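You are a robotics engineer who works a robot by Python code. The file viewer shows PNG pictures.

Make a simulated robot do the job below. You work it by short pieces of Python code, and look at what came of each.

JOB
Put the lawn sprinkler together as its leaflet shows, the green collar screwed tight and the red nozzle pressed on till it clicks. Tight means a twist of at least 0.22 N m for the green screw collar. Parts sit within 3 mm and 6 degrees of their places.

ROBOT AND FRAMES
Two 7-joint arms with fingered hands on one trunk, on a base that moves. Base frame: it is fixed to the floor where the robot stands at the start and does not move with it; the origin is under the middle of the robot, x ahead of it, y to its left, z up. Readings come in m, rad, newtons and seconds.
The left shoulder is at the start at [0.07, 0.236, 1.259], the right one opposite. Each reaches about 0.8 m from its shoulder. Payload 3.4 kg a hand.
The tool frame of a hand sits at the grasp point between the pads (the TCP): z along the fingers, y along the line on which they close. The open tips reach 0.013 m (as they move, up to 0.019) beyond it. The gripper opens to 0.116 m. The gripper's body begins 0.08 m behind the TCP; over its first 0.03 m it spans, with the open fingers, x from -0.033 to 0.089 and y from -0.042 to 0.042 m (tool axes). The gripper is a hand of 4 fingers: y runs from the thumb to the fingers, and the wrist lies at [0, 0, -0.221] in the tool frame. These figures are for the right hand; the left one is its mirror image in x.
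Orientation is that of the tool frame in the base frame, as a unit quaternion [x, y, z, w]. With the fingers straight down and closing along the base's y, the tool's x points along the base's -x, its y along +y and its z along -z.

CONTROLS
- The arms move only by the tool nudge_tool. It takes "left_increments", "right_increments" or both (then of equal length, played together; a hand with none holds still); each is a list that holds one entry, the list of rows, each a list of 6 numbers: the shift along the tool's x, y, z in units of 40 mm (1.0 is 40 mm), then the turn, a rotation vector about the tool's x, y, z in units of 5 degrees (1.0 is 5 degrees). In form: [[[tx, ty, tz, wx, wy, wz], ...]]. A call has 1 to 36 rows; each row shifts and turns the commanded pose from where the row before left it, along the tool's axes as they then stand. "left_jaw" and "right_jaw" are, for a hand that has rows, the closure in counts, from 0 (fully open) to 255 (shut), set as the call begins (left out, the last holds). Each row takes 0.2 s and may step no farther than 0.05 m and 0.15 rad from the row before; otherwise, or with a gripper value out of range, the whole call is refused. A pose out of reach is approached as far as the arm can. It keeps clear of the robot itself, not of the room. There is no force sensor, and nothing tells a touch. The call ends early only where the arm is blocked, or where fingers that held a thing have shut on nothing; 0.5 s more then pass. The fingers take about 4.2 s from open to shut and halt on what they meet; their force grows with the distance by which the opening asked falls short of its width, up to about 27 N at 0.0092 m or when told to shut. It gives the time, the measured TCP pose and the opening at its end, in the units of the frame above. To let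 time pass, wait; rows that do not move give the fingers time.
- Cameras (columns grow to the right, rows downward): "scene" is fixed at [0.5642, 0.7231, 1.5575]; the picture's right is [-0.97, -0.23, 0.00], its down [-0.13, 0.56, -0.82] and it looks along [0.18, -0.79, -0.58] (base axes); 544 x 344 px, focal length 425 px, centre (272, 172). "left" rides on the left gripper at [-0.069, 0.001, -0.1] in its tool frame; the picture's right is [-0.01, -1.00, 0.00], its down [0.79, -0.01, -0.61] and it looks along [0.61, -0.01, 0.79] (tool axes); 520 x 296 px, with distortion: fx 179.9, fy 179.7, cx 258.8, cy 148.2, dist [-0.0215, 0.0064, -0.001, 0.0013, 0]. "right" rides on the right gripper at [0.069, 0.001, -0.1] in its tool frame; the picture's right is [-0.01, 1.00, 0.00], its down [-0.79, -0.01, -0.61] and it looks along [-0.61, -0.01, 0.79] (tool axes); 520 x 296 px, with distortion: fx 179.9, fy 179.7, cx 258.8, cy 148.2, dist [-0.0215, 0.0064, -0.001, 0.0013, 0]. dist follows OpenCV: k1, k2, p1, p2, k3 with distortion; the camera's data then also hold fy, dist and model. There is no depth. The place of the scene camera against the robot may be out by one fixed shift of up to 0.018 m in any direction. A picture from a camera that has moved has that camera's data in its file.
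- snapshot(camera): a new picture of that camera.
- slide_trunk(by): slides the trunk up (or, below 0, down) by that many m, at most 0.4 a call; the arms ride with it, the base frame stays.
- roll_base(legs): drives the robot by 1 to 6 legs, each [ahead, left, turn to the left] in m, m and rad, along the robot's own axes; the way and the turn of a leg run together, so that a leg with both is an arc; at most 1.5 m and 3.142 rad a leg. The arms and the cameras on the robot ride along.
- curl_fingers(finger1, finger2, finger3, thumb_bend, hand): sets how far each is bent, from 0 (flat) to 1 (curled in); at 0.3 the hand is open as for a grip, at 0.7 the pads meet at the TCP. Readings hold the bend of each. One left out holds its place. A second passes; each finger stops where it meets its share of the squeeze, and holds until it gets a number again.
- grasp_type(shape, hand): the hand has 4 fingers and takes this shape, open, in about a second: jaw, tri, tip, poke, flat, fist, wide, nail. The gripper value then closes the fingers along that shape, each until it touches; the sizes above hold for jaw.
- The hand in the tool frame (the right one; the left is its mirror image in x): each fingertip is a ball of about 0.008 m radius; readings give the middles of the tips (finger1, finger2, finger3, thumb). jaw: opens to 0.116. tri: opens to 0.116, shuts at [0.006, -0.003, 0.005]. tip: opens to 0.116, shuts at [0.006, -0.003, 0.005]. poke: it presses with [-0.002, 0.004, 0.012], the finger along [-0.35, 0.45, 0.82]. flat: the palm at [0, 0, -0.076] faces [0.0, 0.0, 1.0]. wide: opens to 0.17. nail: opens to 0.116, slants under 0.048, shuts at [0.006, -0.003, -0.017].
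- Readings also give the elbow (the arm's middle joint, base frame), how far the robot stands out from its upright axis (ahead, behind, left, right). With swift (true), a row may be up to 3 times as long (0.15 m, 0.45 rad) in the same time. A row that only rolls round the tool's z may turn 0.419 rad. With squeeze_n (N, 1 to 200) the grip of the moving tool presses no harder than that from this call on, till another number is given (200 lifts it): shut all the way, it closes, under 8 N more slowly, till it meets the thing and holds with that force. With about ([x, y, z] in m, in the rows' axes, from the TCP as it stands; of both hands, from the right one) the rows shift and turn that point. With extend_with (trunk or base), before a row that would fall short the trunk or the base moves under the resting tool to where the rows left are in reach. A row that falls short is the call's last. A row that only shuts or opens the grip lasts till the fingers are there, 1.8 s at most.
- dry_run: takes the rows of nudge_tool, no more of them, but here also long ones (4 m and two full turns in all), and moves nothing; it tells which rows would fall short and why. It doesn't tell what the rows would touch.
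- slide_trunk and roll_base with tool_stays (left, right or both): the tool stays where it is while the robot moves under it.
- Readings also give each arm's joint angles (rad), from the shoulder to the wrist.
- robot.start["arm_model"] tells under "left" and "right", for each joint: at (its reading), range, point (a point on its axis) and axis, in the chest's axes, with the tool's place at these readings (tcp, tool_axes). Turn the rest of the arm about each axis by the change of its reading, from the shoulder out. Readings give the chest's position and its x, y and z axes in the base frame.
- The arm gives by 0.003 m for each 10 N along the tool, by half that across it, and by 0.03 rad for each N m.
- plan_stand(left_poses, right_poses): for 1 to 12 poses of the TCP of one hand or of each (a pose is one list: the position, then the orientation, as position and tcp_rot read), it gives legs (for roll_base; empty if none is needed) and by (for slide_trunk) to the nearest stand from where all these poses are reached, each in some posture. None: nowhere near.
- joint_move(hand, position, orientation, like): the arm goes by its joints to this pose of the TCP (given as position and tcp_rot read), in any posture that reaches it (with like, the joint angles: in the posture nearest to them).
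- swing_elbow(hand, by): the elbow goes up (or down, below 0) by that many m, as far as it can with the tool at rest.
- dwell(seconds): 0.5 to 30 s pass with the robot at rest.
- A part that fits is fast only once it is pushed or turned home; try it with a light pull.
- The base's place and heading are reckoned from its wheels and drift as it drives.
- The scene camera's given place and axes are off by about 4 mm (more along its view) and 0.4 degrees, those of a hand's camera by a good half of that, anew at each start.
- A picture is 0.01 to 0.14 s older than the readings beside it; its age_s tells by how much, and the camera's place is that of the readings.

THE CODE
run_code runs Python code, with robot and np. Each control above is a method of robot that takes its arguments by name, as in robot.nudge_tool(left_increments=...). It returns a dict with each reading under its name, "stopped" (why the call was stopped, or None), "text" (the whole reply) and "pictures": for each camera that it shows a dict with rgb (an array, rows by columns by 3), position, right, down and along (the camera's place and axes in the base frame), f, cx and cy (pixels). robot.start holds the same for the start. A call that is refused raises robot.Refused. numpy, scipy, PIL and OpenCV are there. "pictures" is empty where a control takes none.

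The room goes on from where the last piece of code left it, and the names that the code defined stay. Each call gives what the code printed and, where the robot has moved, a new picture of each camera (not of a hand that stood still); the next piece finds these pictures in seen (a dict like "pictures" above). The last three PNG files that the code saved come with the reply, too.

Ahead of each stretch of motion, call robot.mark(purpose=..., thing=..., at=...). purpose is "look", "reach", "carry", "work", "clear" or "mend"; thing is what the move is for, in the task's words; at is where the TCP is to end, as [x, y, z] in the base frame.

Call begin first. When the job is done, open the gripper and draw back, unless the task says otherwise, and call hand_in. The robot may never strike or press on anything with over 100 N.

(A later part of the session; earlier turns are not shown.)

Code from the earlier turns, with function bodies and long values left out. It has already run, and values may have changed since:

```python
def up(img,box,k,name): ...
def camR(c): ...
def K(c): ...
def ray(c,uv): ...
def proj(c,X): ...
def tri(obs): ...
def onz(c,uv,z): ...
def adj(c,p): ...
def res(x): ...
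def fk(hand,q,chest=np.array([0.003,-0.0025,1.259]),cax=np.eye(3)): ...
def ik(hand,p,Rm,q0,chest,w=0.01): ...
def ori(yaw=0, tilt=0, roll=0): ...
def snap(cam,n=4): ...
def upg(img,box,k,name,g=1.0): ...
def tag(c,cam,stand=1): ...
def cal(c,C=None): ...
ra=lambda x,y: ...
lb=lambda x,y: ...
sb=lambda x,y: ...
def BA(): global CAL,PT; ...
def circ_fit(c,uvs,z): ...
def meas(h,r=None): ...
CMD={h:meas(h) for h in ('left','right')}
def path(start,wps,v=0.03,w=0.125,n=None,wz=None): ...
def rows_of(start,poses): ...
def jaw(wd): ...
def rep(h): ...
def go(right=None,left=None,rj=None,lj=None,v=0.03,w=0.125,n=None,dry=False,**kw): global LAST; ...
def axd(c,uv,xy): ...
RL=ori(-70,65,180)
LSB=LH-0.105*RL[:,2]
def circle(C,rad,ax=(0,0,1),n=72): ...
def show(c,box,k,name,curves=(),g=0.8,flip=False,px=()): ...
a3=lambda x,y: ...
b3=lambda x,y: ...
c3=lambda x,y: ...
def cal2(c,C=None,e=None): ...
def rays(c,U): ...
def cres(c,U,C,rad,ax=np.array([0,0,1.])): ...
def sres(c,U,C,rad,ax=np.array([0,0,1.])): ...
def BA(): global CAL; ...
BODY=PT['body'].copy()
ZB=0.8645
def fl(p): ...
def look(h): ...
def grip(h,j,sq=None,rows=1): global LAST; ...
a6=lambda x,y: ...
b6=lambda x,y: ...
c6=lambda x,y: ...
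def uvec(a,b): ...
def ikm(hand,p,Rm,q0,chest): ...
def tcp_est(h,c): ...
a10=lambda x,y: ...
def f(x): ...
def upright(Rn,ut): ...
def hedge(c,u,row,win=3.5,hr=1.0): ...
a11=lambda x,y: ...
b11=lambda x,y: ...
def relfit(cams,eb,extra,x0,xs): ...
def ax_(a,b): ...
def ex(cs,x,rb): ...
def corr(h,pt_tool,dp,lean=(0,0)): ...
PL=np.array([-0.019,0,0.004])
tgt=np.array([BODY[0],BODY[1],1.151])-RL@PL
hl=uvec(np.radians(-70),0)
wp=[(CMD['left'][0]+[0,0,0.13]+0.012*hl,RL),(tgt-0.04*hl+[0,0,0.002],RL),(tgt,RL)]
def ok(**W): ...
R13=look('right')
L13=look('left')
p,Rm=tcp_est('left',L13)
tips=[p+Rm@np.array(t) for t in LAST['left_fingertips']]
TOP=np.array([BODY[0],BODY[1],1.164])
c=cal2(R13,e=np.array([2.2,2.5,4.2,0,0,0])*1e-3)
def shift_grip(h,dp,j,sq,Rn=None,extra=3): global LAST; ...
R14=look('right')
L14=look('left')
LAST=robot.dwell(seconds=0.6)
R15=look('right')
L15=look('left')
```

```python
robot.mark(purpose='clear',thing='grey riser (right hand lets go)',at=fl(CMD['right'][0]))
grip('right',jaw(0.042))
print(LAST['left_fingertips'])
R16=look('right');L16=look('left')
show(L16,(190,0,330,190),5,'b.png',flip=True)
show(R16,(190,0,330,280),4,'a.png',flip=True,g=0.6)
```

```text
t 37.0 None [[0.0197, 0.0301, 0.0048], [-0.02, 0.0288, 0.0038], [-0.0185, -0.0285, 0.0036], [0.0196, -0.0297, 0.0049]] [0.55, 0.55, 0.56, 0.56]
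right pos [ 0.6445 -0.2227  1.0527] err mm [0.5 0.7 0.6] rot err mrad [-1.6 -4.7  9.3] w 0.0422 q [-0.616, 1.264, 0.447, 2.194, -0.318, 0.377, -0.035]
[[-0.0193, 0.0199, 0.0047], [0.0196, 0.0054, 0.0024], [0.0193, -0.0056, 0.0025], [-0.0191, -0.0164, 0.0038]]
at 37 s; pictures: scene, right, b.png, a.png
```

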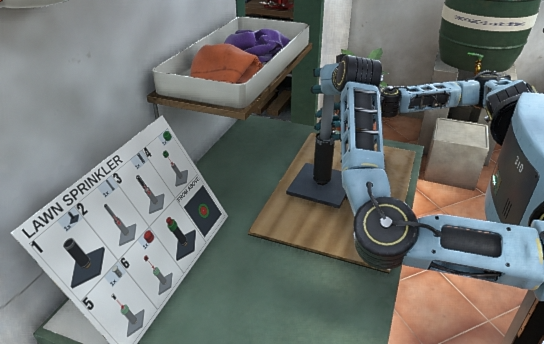

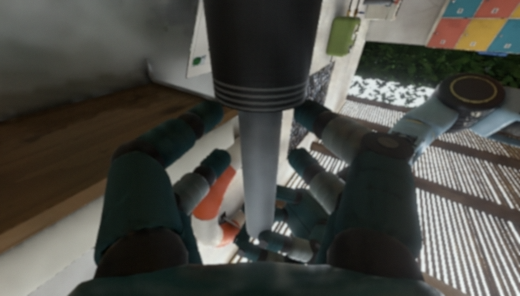

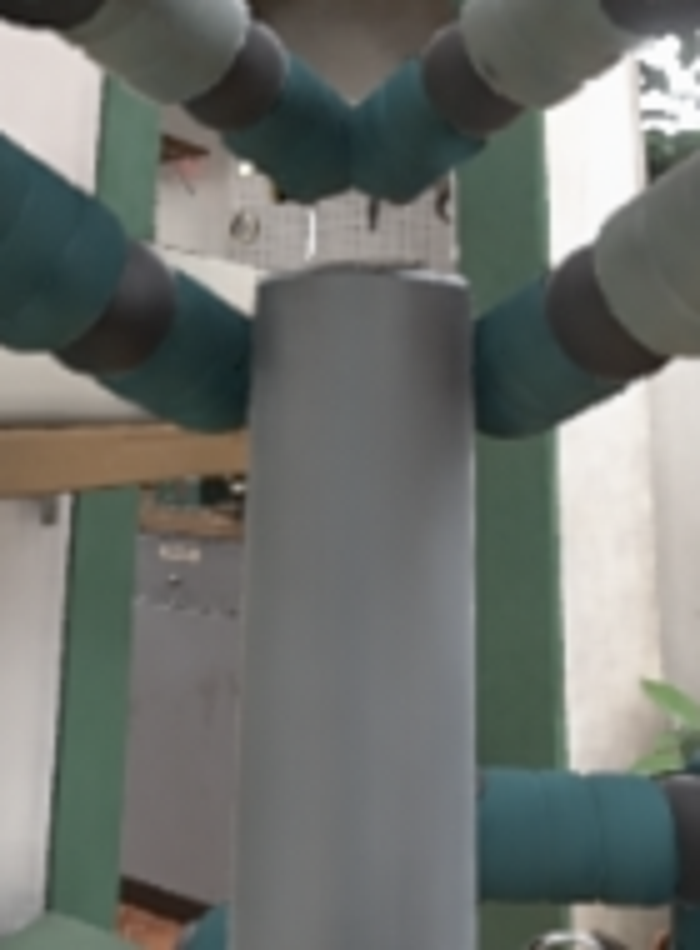

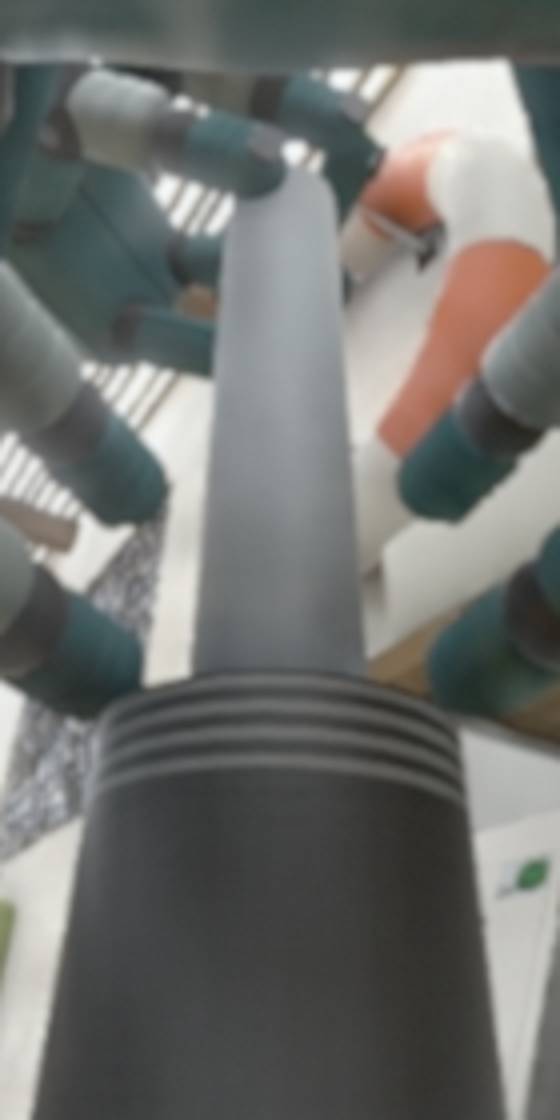

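```python
def play(ps,rj=None,lj=None,check=True,**kw):
    global LAST
    n=max(len(p) for p in ps.values()); ps={h:list(p)+[p[-1]]*(n-len(p)) for h,p in ps.items()}
    a={h+'_increments':rows_of(CMD[h],p) for h,p in ps.items()}
    if check:
        d=robot.dry_run(**a); assert d['text'].startswith('every row'),d['text']
    if rj is not None: a['right_jaw']=rj
    if lj is not None: a['left_jaw']=lj
    LAST=robot.nudge_tool(**a,**kw); print('rows',n,'t',LAST['clock'],'stopped',LAST['stopped'])
    for h in ps: CMD[h]=ps[h][-1]; rep(h)
SPR=PT['spr'].copy(); RS=ori(20,0); hr_=uvec(np.radians(48),0)
p0=CMD['right'][0]
pr=path(CMD['right'],[(p0-0.045*hr_+[0,0,0.008],ori(48,78)),((0.615,-0.33,1.06),ori(38,42)),(SPR+[0,0,0.035],RS)],v=0.025,w=0.12)
lt=CMD['left'][0]+[0,0,-0.108]
pl_=[CMD['left']]*4+path(CMD['left'],[(lt,CMD['left'][1])],n=len(pr)-4)
robot.mark(purpose='carry',thing='grey riser down into the sprinkler body',at=fl(lt))
play({'right':pr,'left':pl_}); print(LAST['left_fingertips'])
R17=look('right');L17=look('left')
show(cal(L17),(190,0,330,190),5,'b.png',[circle(BODY,.0245)],flip=True)
c=cal(R17); p,Rm=tcp_est('right',R17); print(p); tips=[p+Rm@np.array(t) for t in LAST['right_fingertips']]
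show(c,(190,30,330,190),7,'a.png',[circle(SPR,.0165),circle([SPR[0],SPR[1],ZB],.0165)]+[circle(t,.008,t-c['position']) for t in tips])
```

```text
rows 16 t 40.7 stopped None
right pos [ 0.651  -0.4362  1.016 ] err mm [1.4 0.6 0.1] rot err mrad [ 2.3 -1.6  0.6] w 0.0423 q [-0.84, 2.007, 0.899, 1.442, -1.288, 1.613, 1.433]
left pos [ 0.648  -0.2238  1.0629] err mm [1.6 1.6 1. ] rot err mrad [ 3.3 -1.3  7.8] w 0.0157 q [1.26, 0.12, -1.194, 1.621, -2.103, 0.792, 1.798]
[[-0.0193, 0.0199, 0.0047], [0.0196, 0.0054, 0.0024], [0.0193, -0.0056, 0.0025], [-0.0191, -0.0164, 0.0038]]
[ 0.6501 -0.4371  1.0165]
at 41 s; pictures: scene, right, left, b.png, a.png
```

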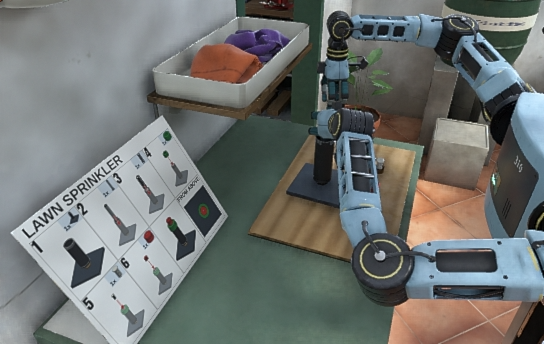

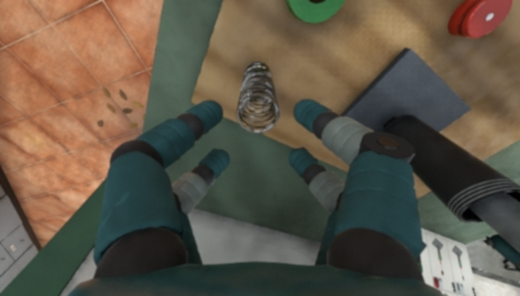

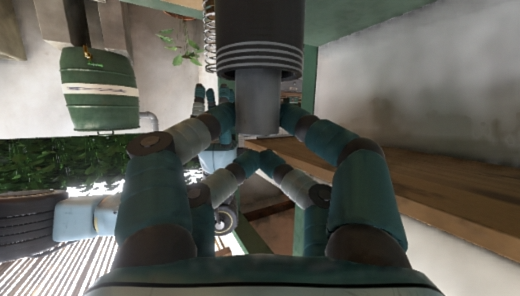

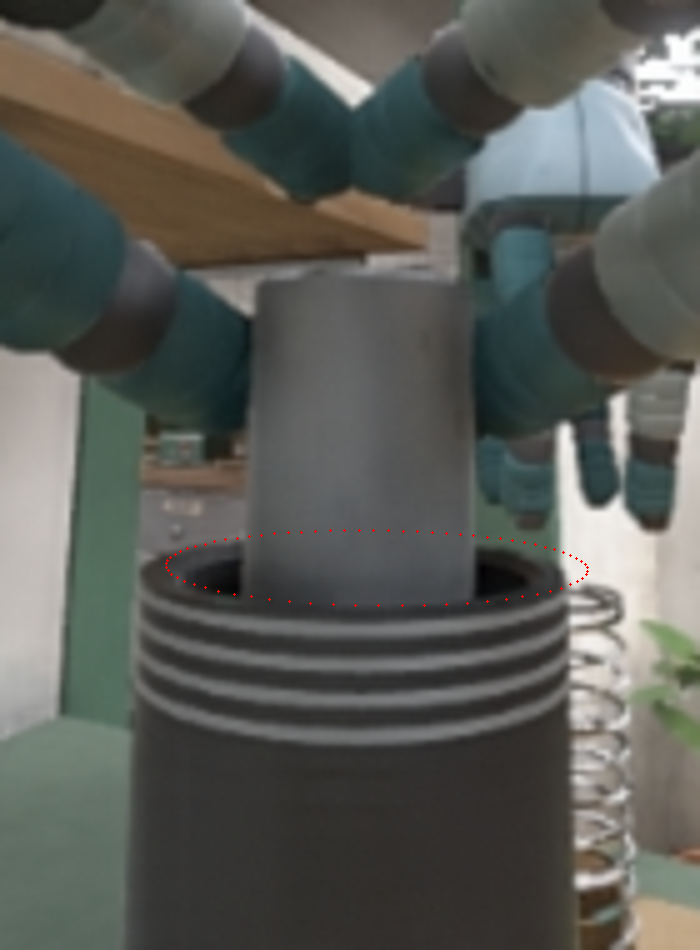

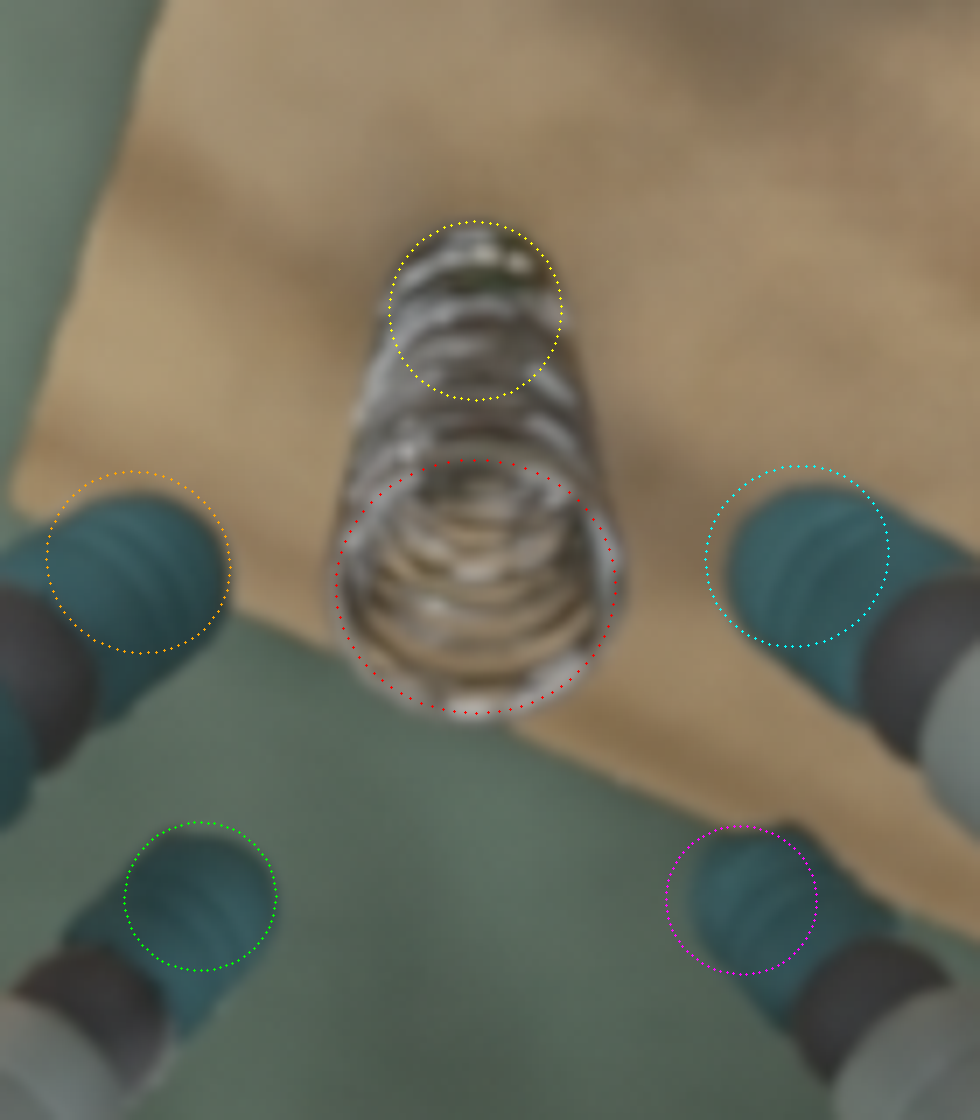

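```python
p0=CMD['left'][0]
pl_=[CMD['left']]*3+path(CMD['left'],[(p0-0.055*hl+[0,0,-0.008],RL),(LSB,RL)],v=0.02)
tgt=CMD['right'][0]+[-0.0003,0,-0.0415]
pr=path(CMD['right'],[(tgt,RS)],n=7)
robot.mark(purpose='reach',thing='spring (left hand draws back from the riser)',at=fl(tgt))
play({'right':pr,'left':pl_},lj=jaw(0.075))
R18=look('right');L18=look('left')
show(cal(L18),(180,20,330,220),6,'b.png',[circle(BODY,.0245),circle(BODY+[0,0,.03],.0135)],flip=True)
c=cal(R18); p,Rm=tcp_est('right',R18); print(p); tips=[p+Rm@np.array(t) for t in LAST['right_fingertips']]
show(c,(190,50,330,210),7,'a.png',[circle(SPR,.0175),circle([SPR[0],SPR[1],ZB],.0175)]+[circle(t,.008,t-c['position']) for t in tips])
```

```text
rows 12 t 43.6 stopped None
right pos [ 0.6489 -0.4373  0.9742] err mm [-0.4 -0.5 -0.2] rot err mrad [ 0.7 -3.9  0.6] w 0.0423 q [-0.852, 1.998, 0.801, 1.482, -1.286, 1.496, 1.438]
left pos [ 0.6114 -0.1299  0.9951] err mm [ 0.6 -1.   0.7] rot err mrad [ 3.3 -1.3  7.8] w 0.0748 q [1.047, 0.499, -1.21, 2.011, -2.178, 0.719, 1.803]
[ 0.6494 -0.4373  0.9746]
at 44 s; pictures: scene, right, left, b.png, a.png
```

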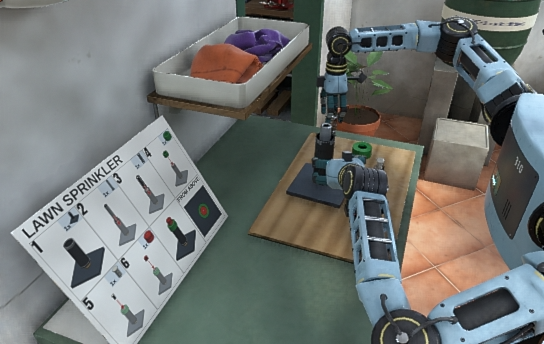

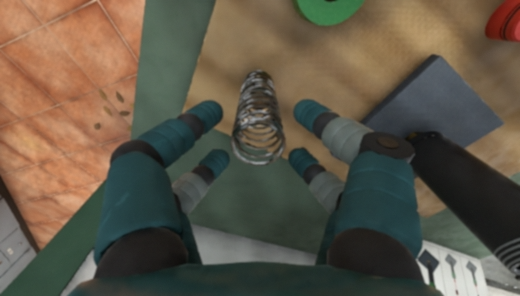

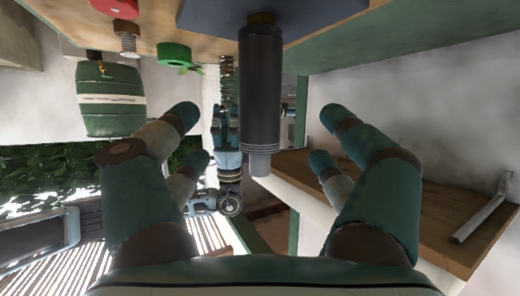

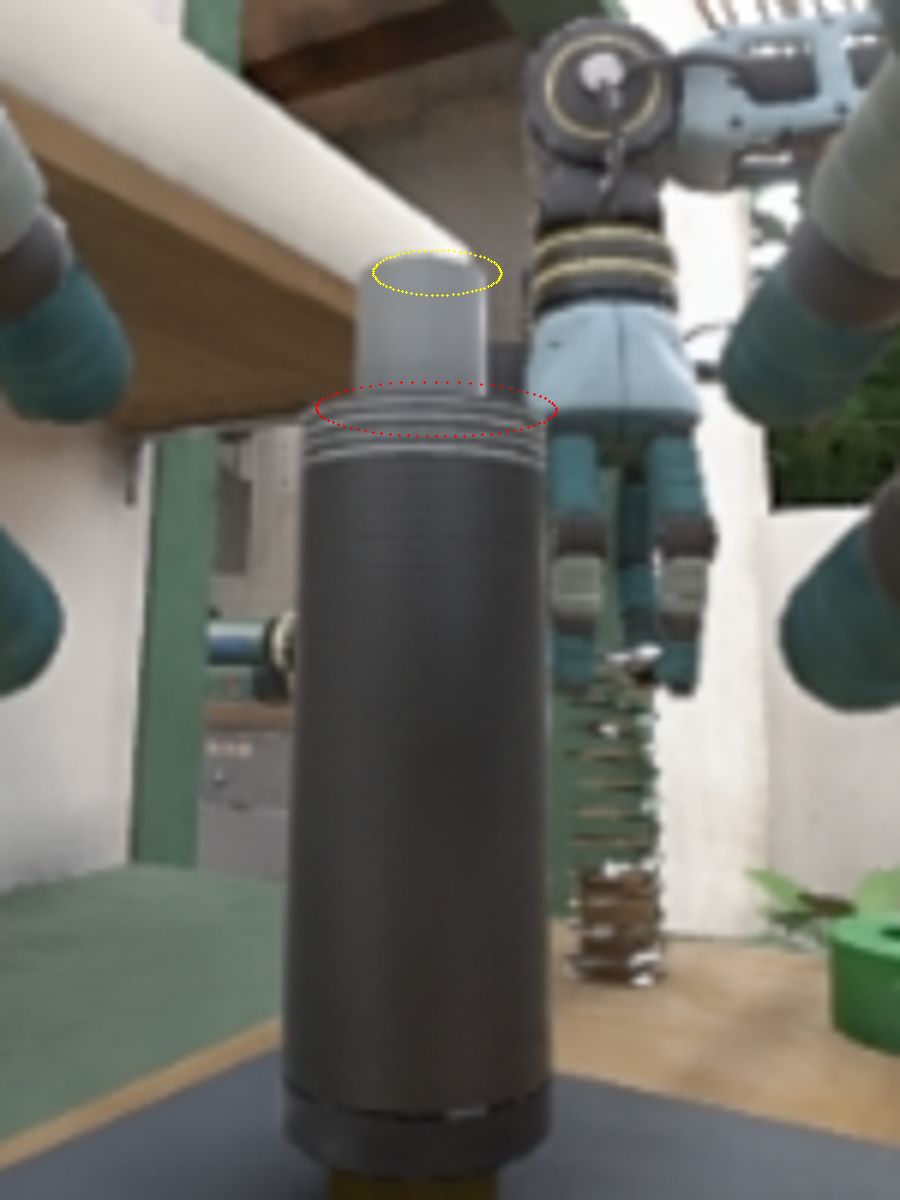

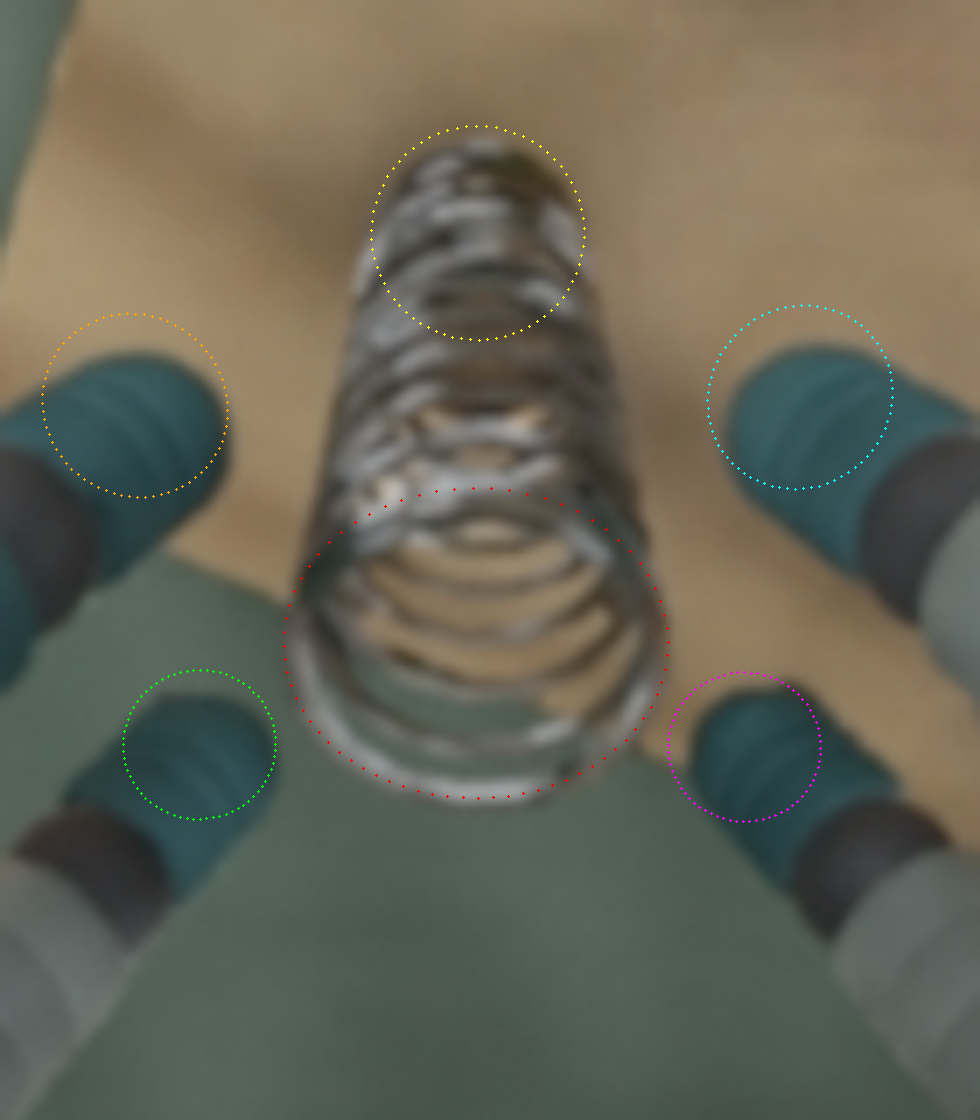

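```python
robot.mark(purpose='reach',thing='spring',at=fl(CMD['right'][0]))
grip('right',255,12)
R19=look('right');L19=look('left')
show(L19,(190,40,270,140),10,'b.png',flip=True)
show(cal(R19),(190,50,330,210),7,'a.png',[circle(SPR,.0175),circle([SPR[0],SPR[1],ZB],.0175)])
```

```text
t 45.7 None [[0.019, 0.0152, 0.0041], [-0.0188, 0.016, 0.0054], [-0.0193, -0.0169, 0.0044], [0.0199, -0.0143, 0.0042]] [0.65, 0.65, 0.64, 0.65]
right pos [ 0.6489 -0.4373  0.9741] err mm [-0.4 -0.5 -0.3] rot err mrad [ 0.7 -3.9  0.6] w 0.0149 q [-0.852, 1.998, 0.801, 1.482, -1.286, 1.496, 1.438]
at 46 s; pictures: scene, right, b.png, a.png
```

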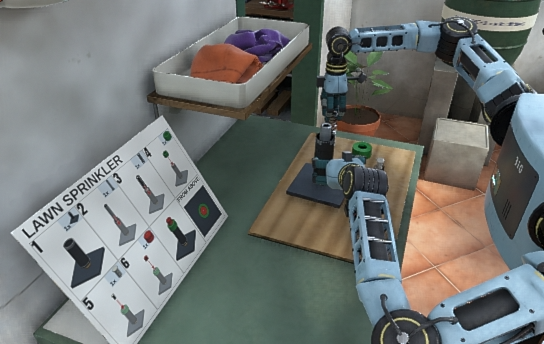

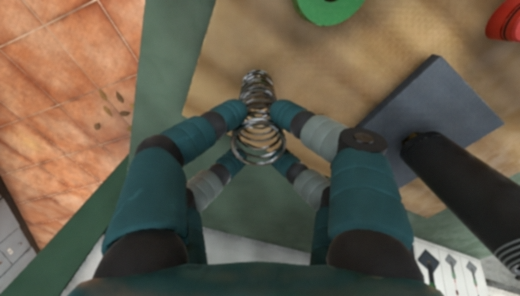

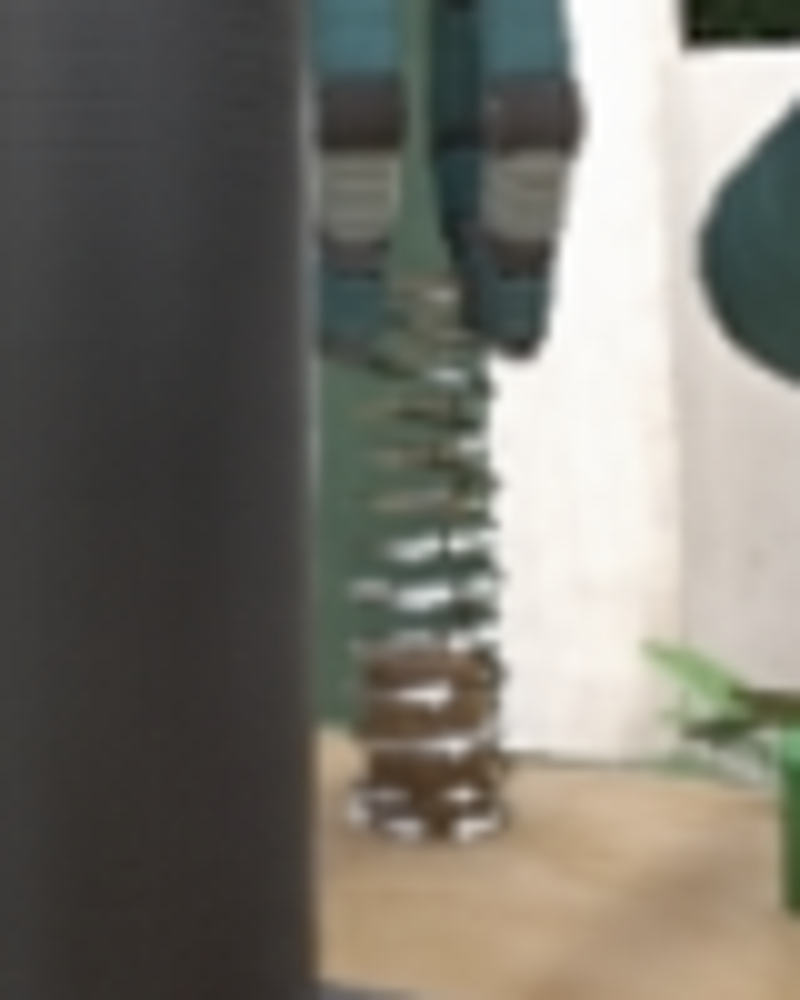

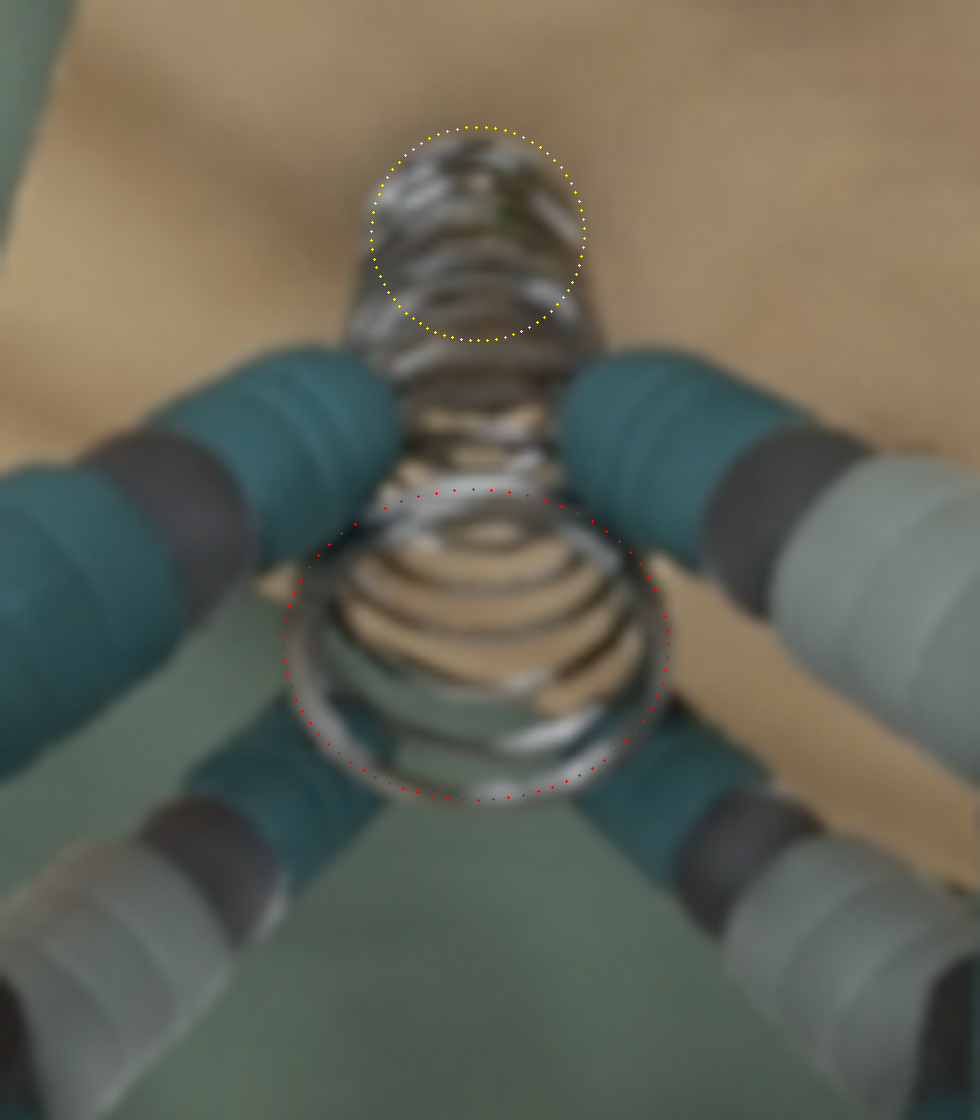

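```python
g=CMD['right'][0].copy(); d=BODY-SPR; RTOP=BODY+[0,0,0.031]
tgt=g+[d[0]+0.0008,d[1],RTOP[2]-ZB+0.010]
wp=[(g+[0,0,0.07],RS),(g+[-0.002,0.05,0.175],RS),(g+[-0.004,0.15,0.212],RS),(tgt,RS)]
robot.mark(purpose='carry',thing='spring over the riser',at=fl(tgt))
play({'right':path(CMD['right'],wp,v=0.022)}); print(LAST['right_fingertips'],LAST['chest position'])
R20=look('right');L20=look('left')
show(L20,(210,130,310,260),9,'b.png',flip=True)
show(cal(R20),(210,40,310,180),9,'a.png',[circle(BODY,.0245)],g=0.6)
```

```text
rows 19 t 50.0 stopped None
right pos [ 0.6435 -0.2196  1.1762] err mm [-0.6  0.3  1.2] rot err mrad [-1.3 -4.3  2.6] w 0.0154 q [-0.668, 2.522, 1.049, 1.37, -0.902, 1.78, 1.85]
[[0.0191, 0.0141, 0.0045], [-0.0195, 0.0162, 0.0037], [-0.0185, -0.0161, 0.0037], [0.0199, -0.0143, 0.0042]] [0.1644, 0.0002, 1.14]
at 50 s; pictures: scene, right, b.png, a.png
```

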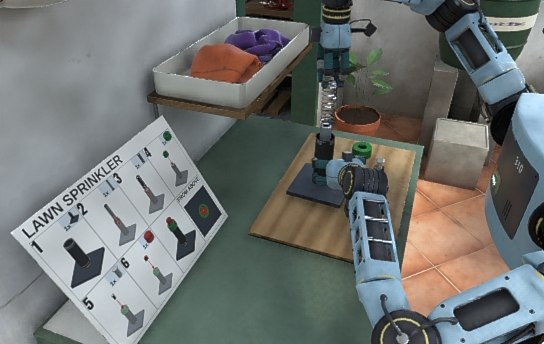

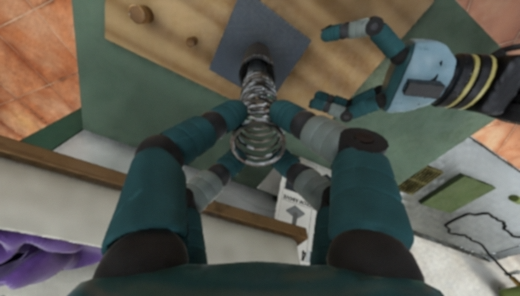

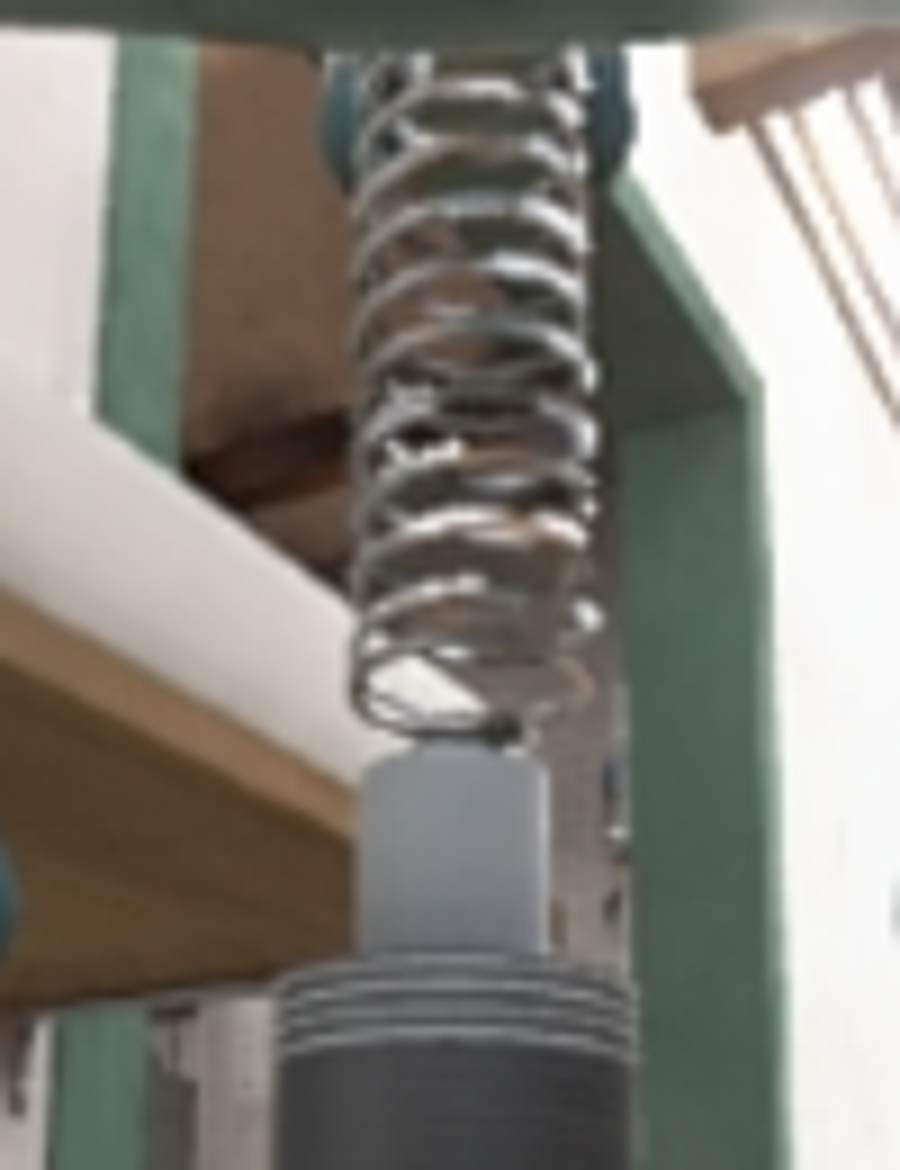

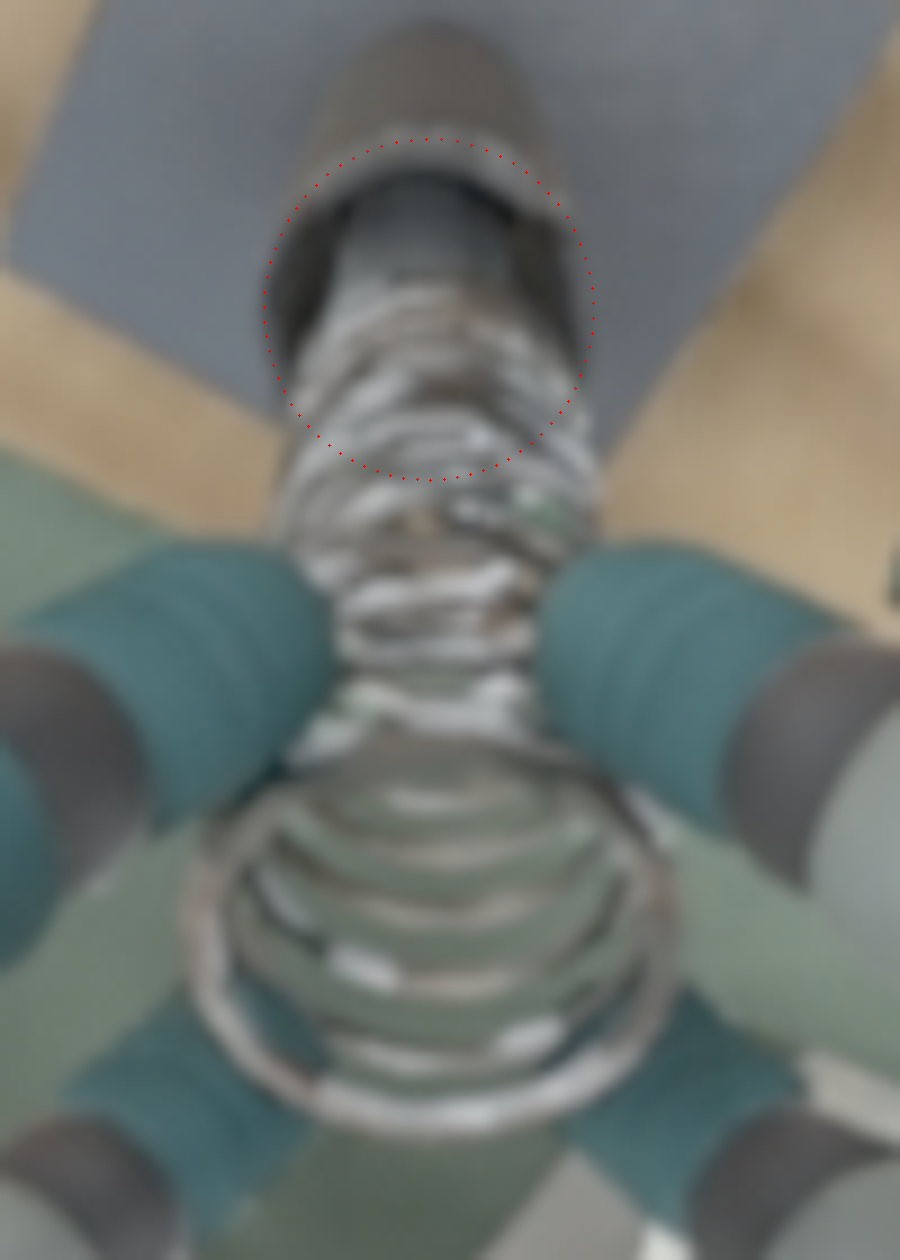

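```python
SBt=np.array([0,0,0.110])
p1,Rn=corr('right',SBt,[0.0026,-0.0008,-0.008],(0.007,0.006))
go(right=[(p1,Rn)],n=3)
R21=look('right');L21=look('left')
show(L21,(210,130,310,260),9,'b.png',flip=True)
show(cal(R21),(210,40,310,130),9,'a.png',g=0.7)
```

```text
rows 3 t 51.2 stopped None
right pos [ 0.6463 -0.2218  1.1679] err mm [ 0.3 -0.4  0.9] rot err mrad [ 0.  -4.1  0.6] w 0.0154 q [-0.672, 2.506, 1.038, 1.395, -0.911, 1.752, 1.85]
at 51 s; pictures: scene, right, b.png, a.png
```

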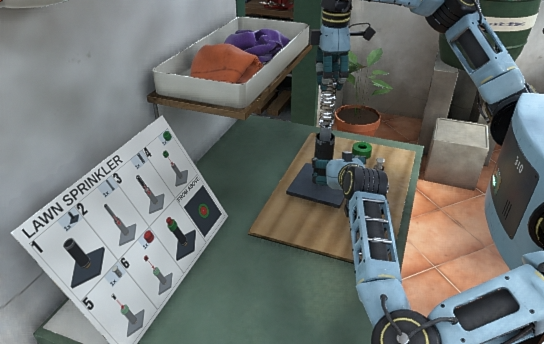

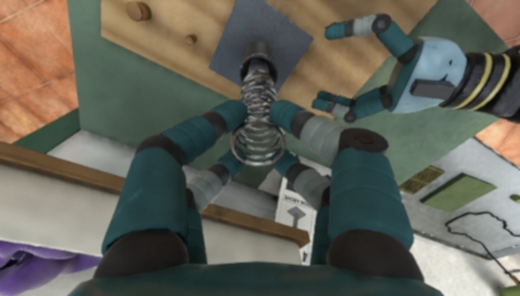

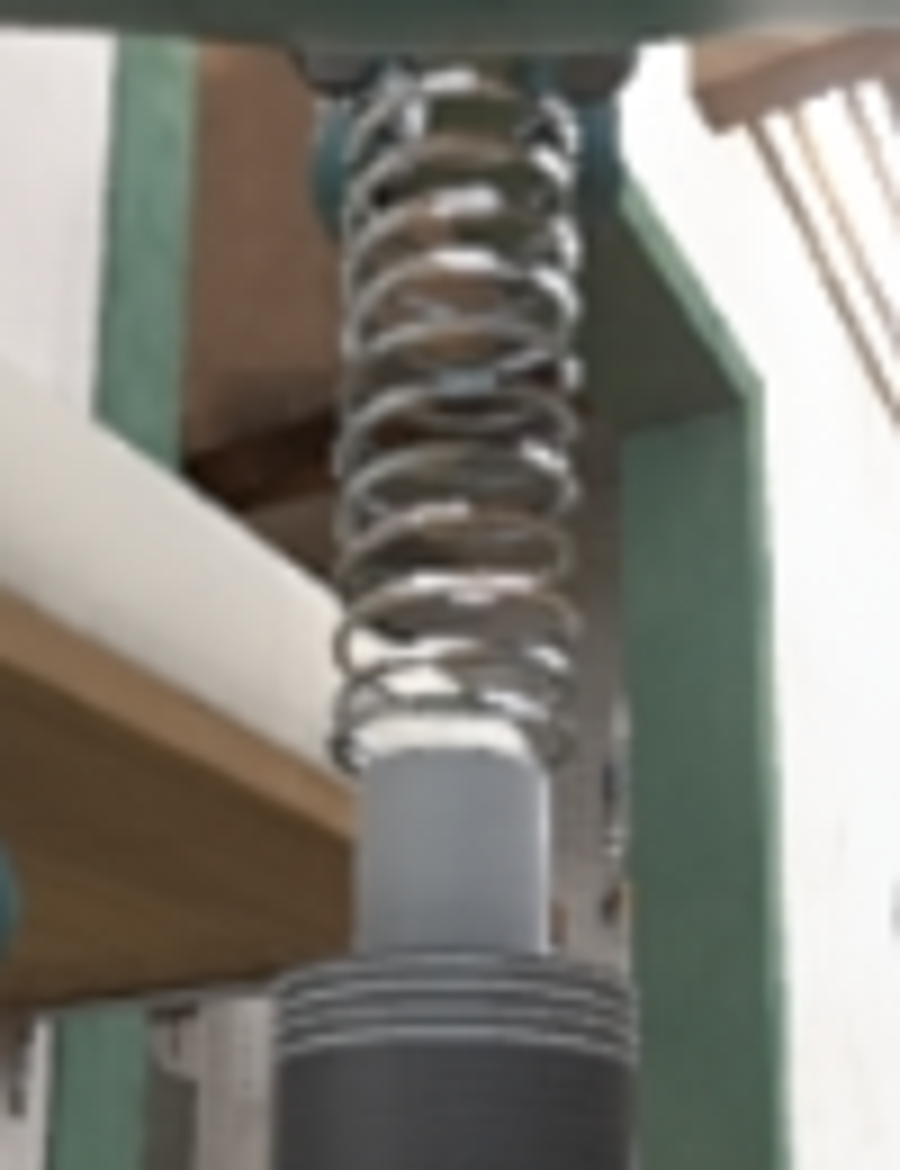

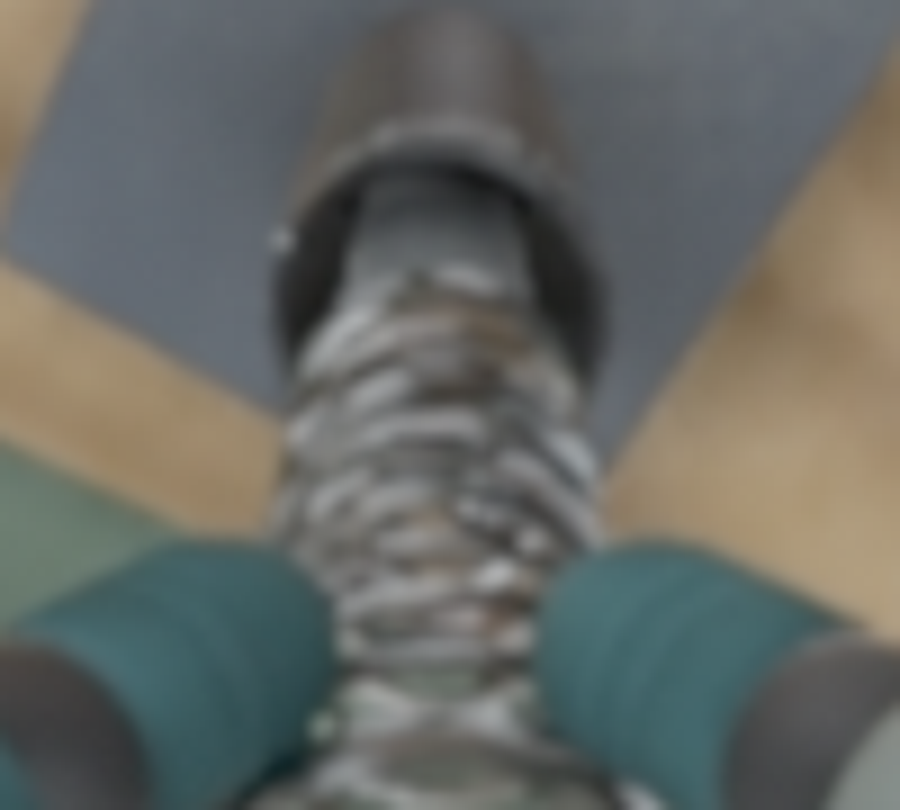

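```python
tgt=CMD['right'][0]+[0,0,-0.1275]
robot.mark(purpose='carry',thing='spring down over the riser',at=fl(tgt))
play({'right':path(CMD['right'],[(tgt,CMD['right'][1])],v=0.010)}); print(LAST['right_fingertips'])
R22=look('right');L22=look('left')
show(L22,(210,120,310,220),9,'b.png',flip=True)
show(cal(R22),(200,50,320,190),7,'a.png',g=0.7)
```

```text
rows 15 t 54.7 stopped None
right pos [ 0.6454 -0.2208  1.039 ] err mm [-0.6  0.6 -0.5] rot err mrad [-0.3 -2.2  0.6] w 0.0154 q [-0.787, 2.395, 0.923, 1.688, -1.04, 1.454, 1.946]
[[0.0191, 0.0146, 0.0032], [-0.0195, 0.0162, 0.0037], [-0.0185, -0.0161, 0.0037], [0.0199, -0.0143, 0.0042]]
at 55 s; pictures: scene, right, b.png, a.png
```

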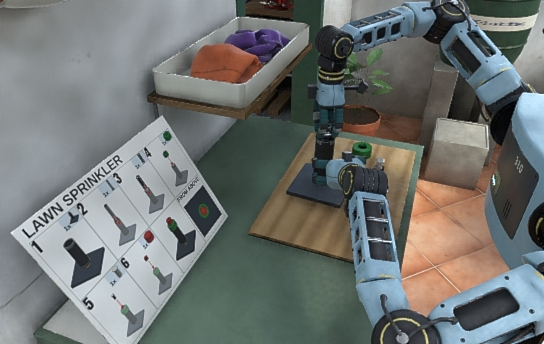

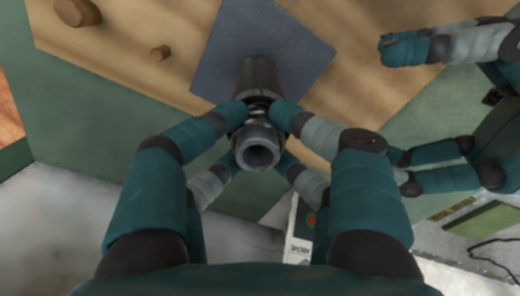

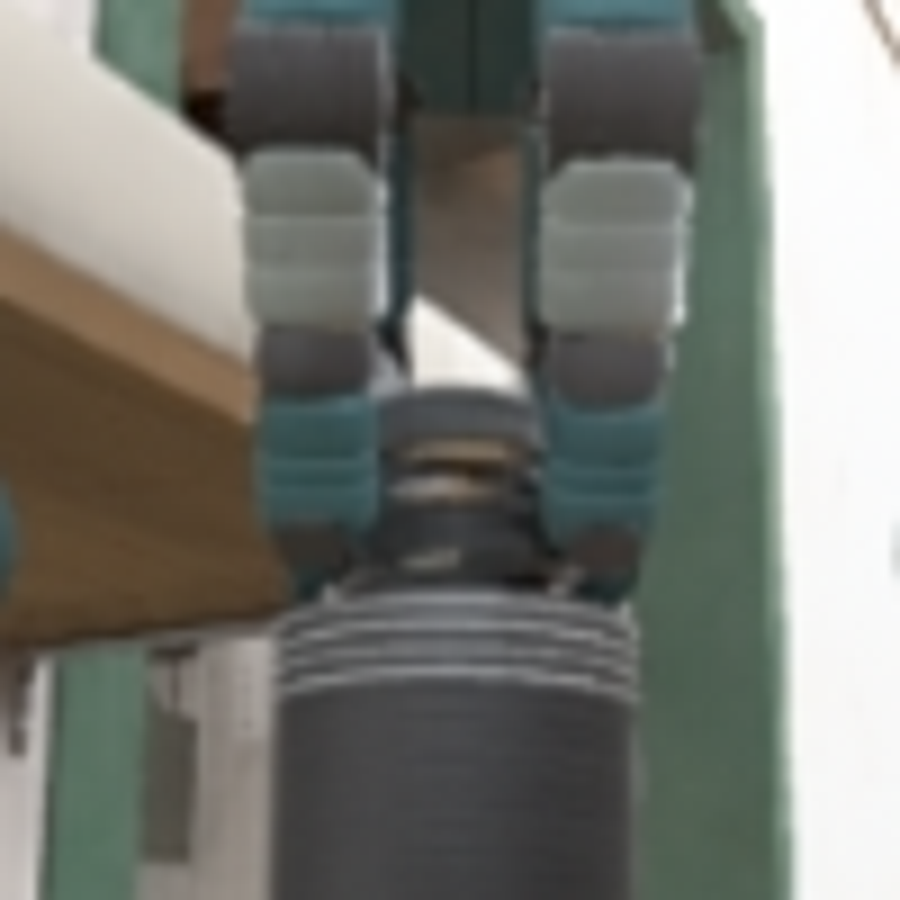

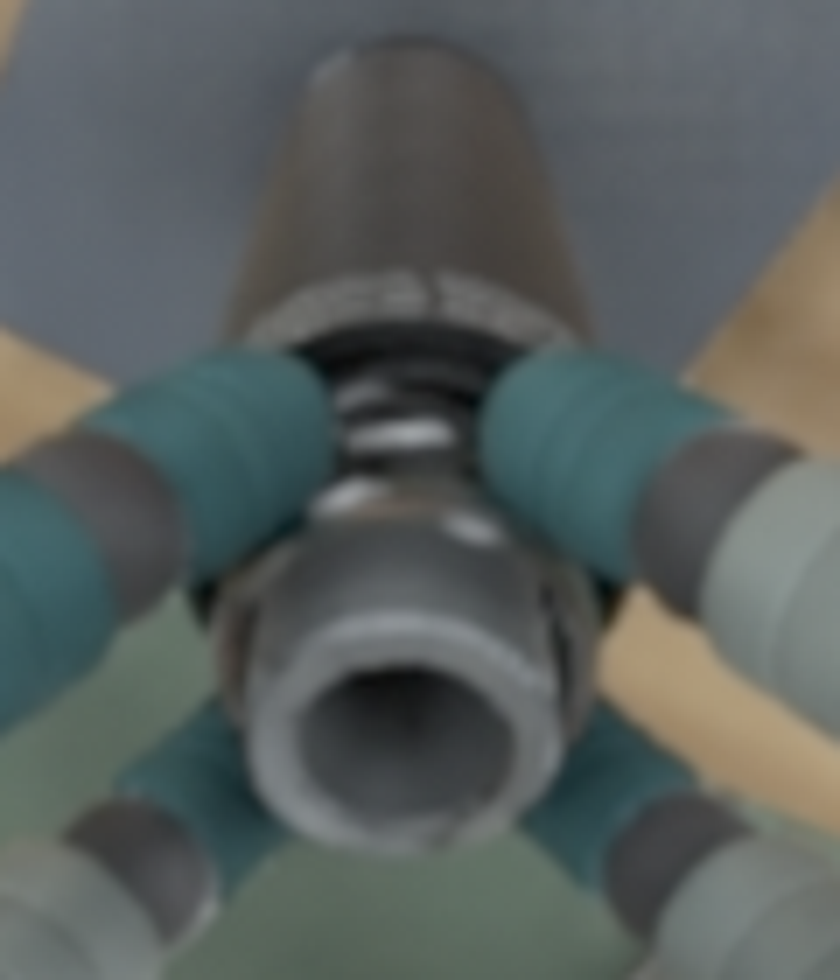

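```python
COL=PT['col'].copy(); p0=CMD['right'][0].copy(); AXCMD=p0.copy()
tgt=np.array([COL[0],COL[1],0.8835])
pr=[CMD['right']]*3+path(CMD['right'],[(p0+[0,0,0.045],ori(22,0)),((0.60,-0.31,1.06),ori(60,0)),((COL[0]+.003,COL[1]+.005,0.95),ori(108,0)),(tgt,ori(110,0))],v=0.025,w=0.13)
robot.mark(purpose='reach',thing='green screw collar',at=fl(tgt))
play({'right':pr},rj=jaw(0.072))
R23=look('right');L23=look('left')
show(L23,(120,30,320,200),6,'b.png',flip=True)
c=cal(R23); p,Rm=tcp_est('right',R23); print(p); tips=[p+Rm@np.array(t) for t in LAST['right_fingertips']]
show(c,(170,50,350,200),6,'a.png',[circle(COL,.030),circle(COL,.014)]+[circle(t,.008,t-c['position']) for t in tips])
```

```text
rows 22 t 60.6 stopped None
right pos [ 0.5464 -0.4129  0.8837] err mm [ 0.6 -0.3  0.2] rot err mrad [-0.5  2.8 -0.9] w 0.072 q [-0.757, 1.555, 0.66, 1.998, -1.625, 1.487, 0.07]
[ 0.5464 -0.4123  0.8842]
at 61 s; pictures: scene, right, b.png, a.png
```

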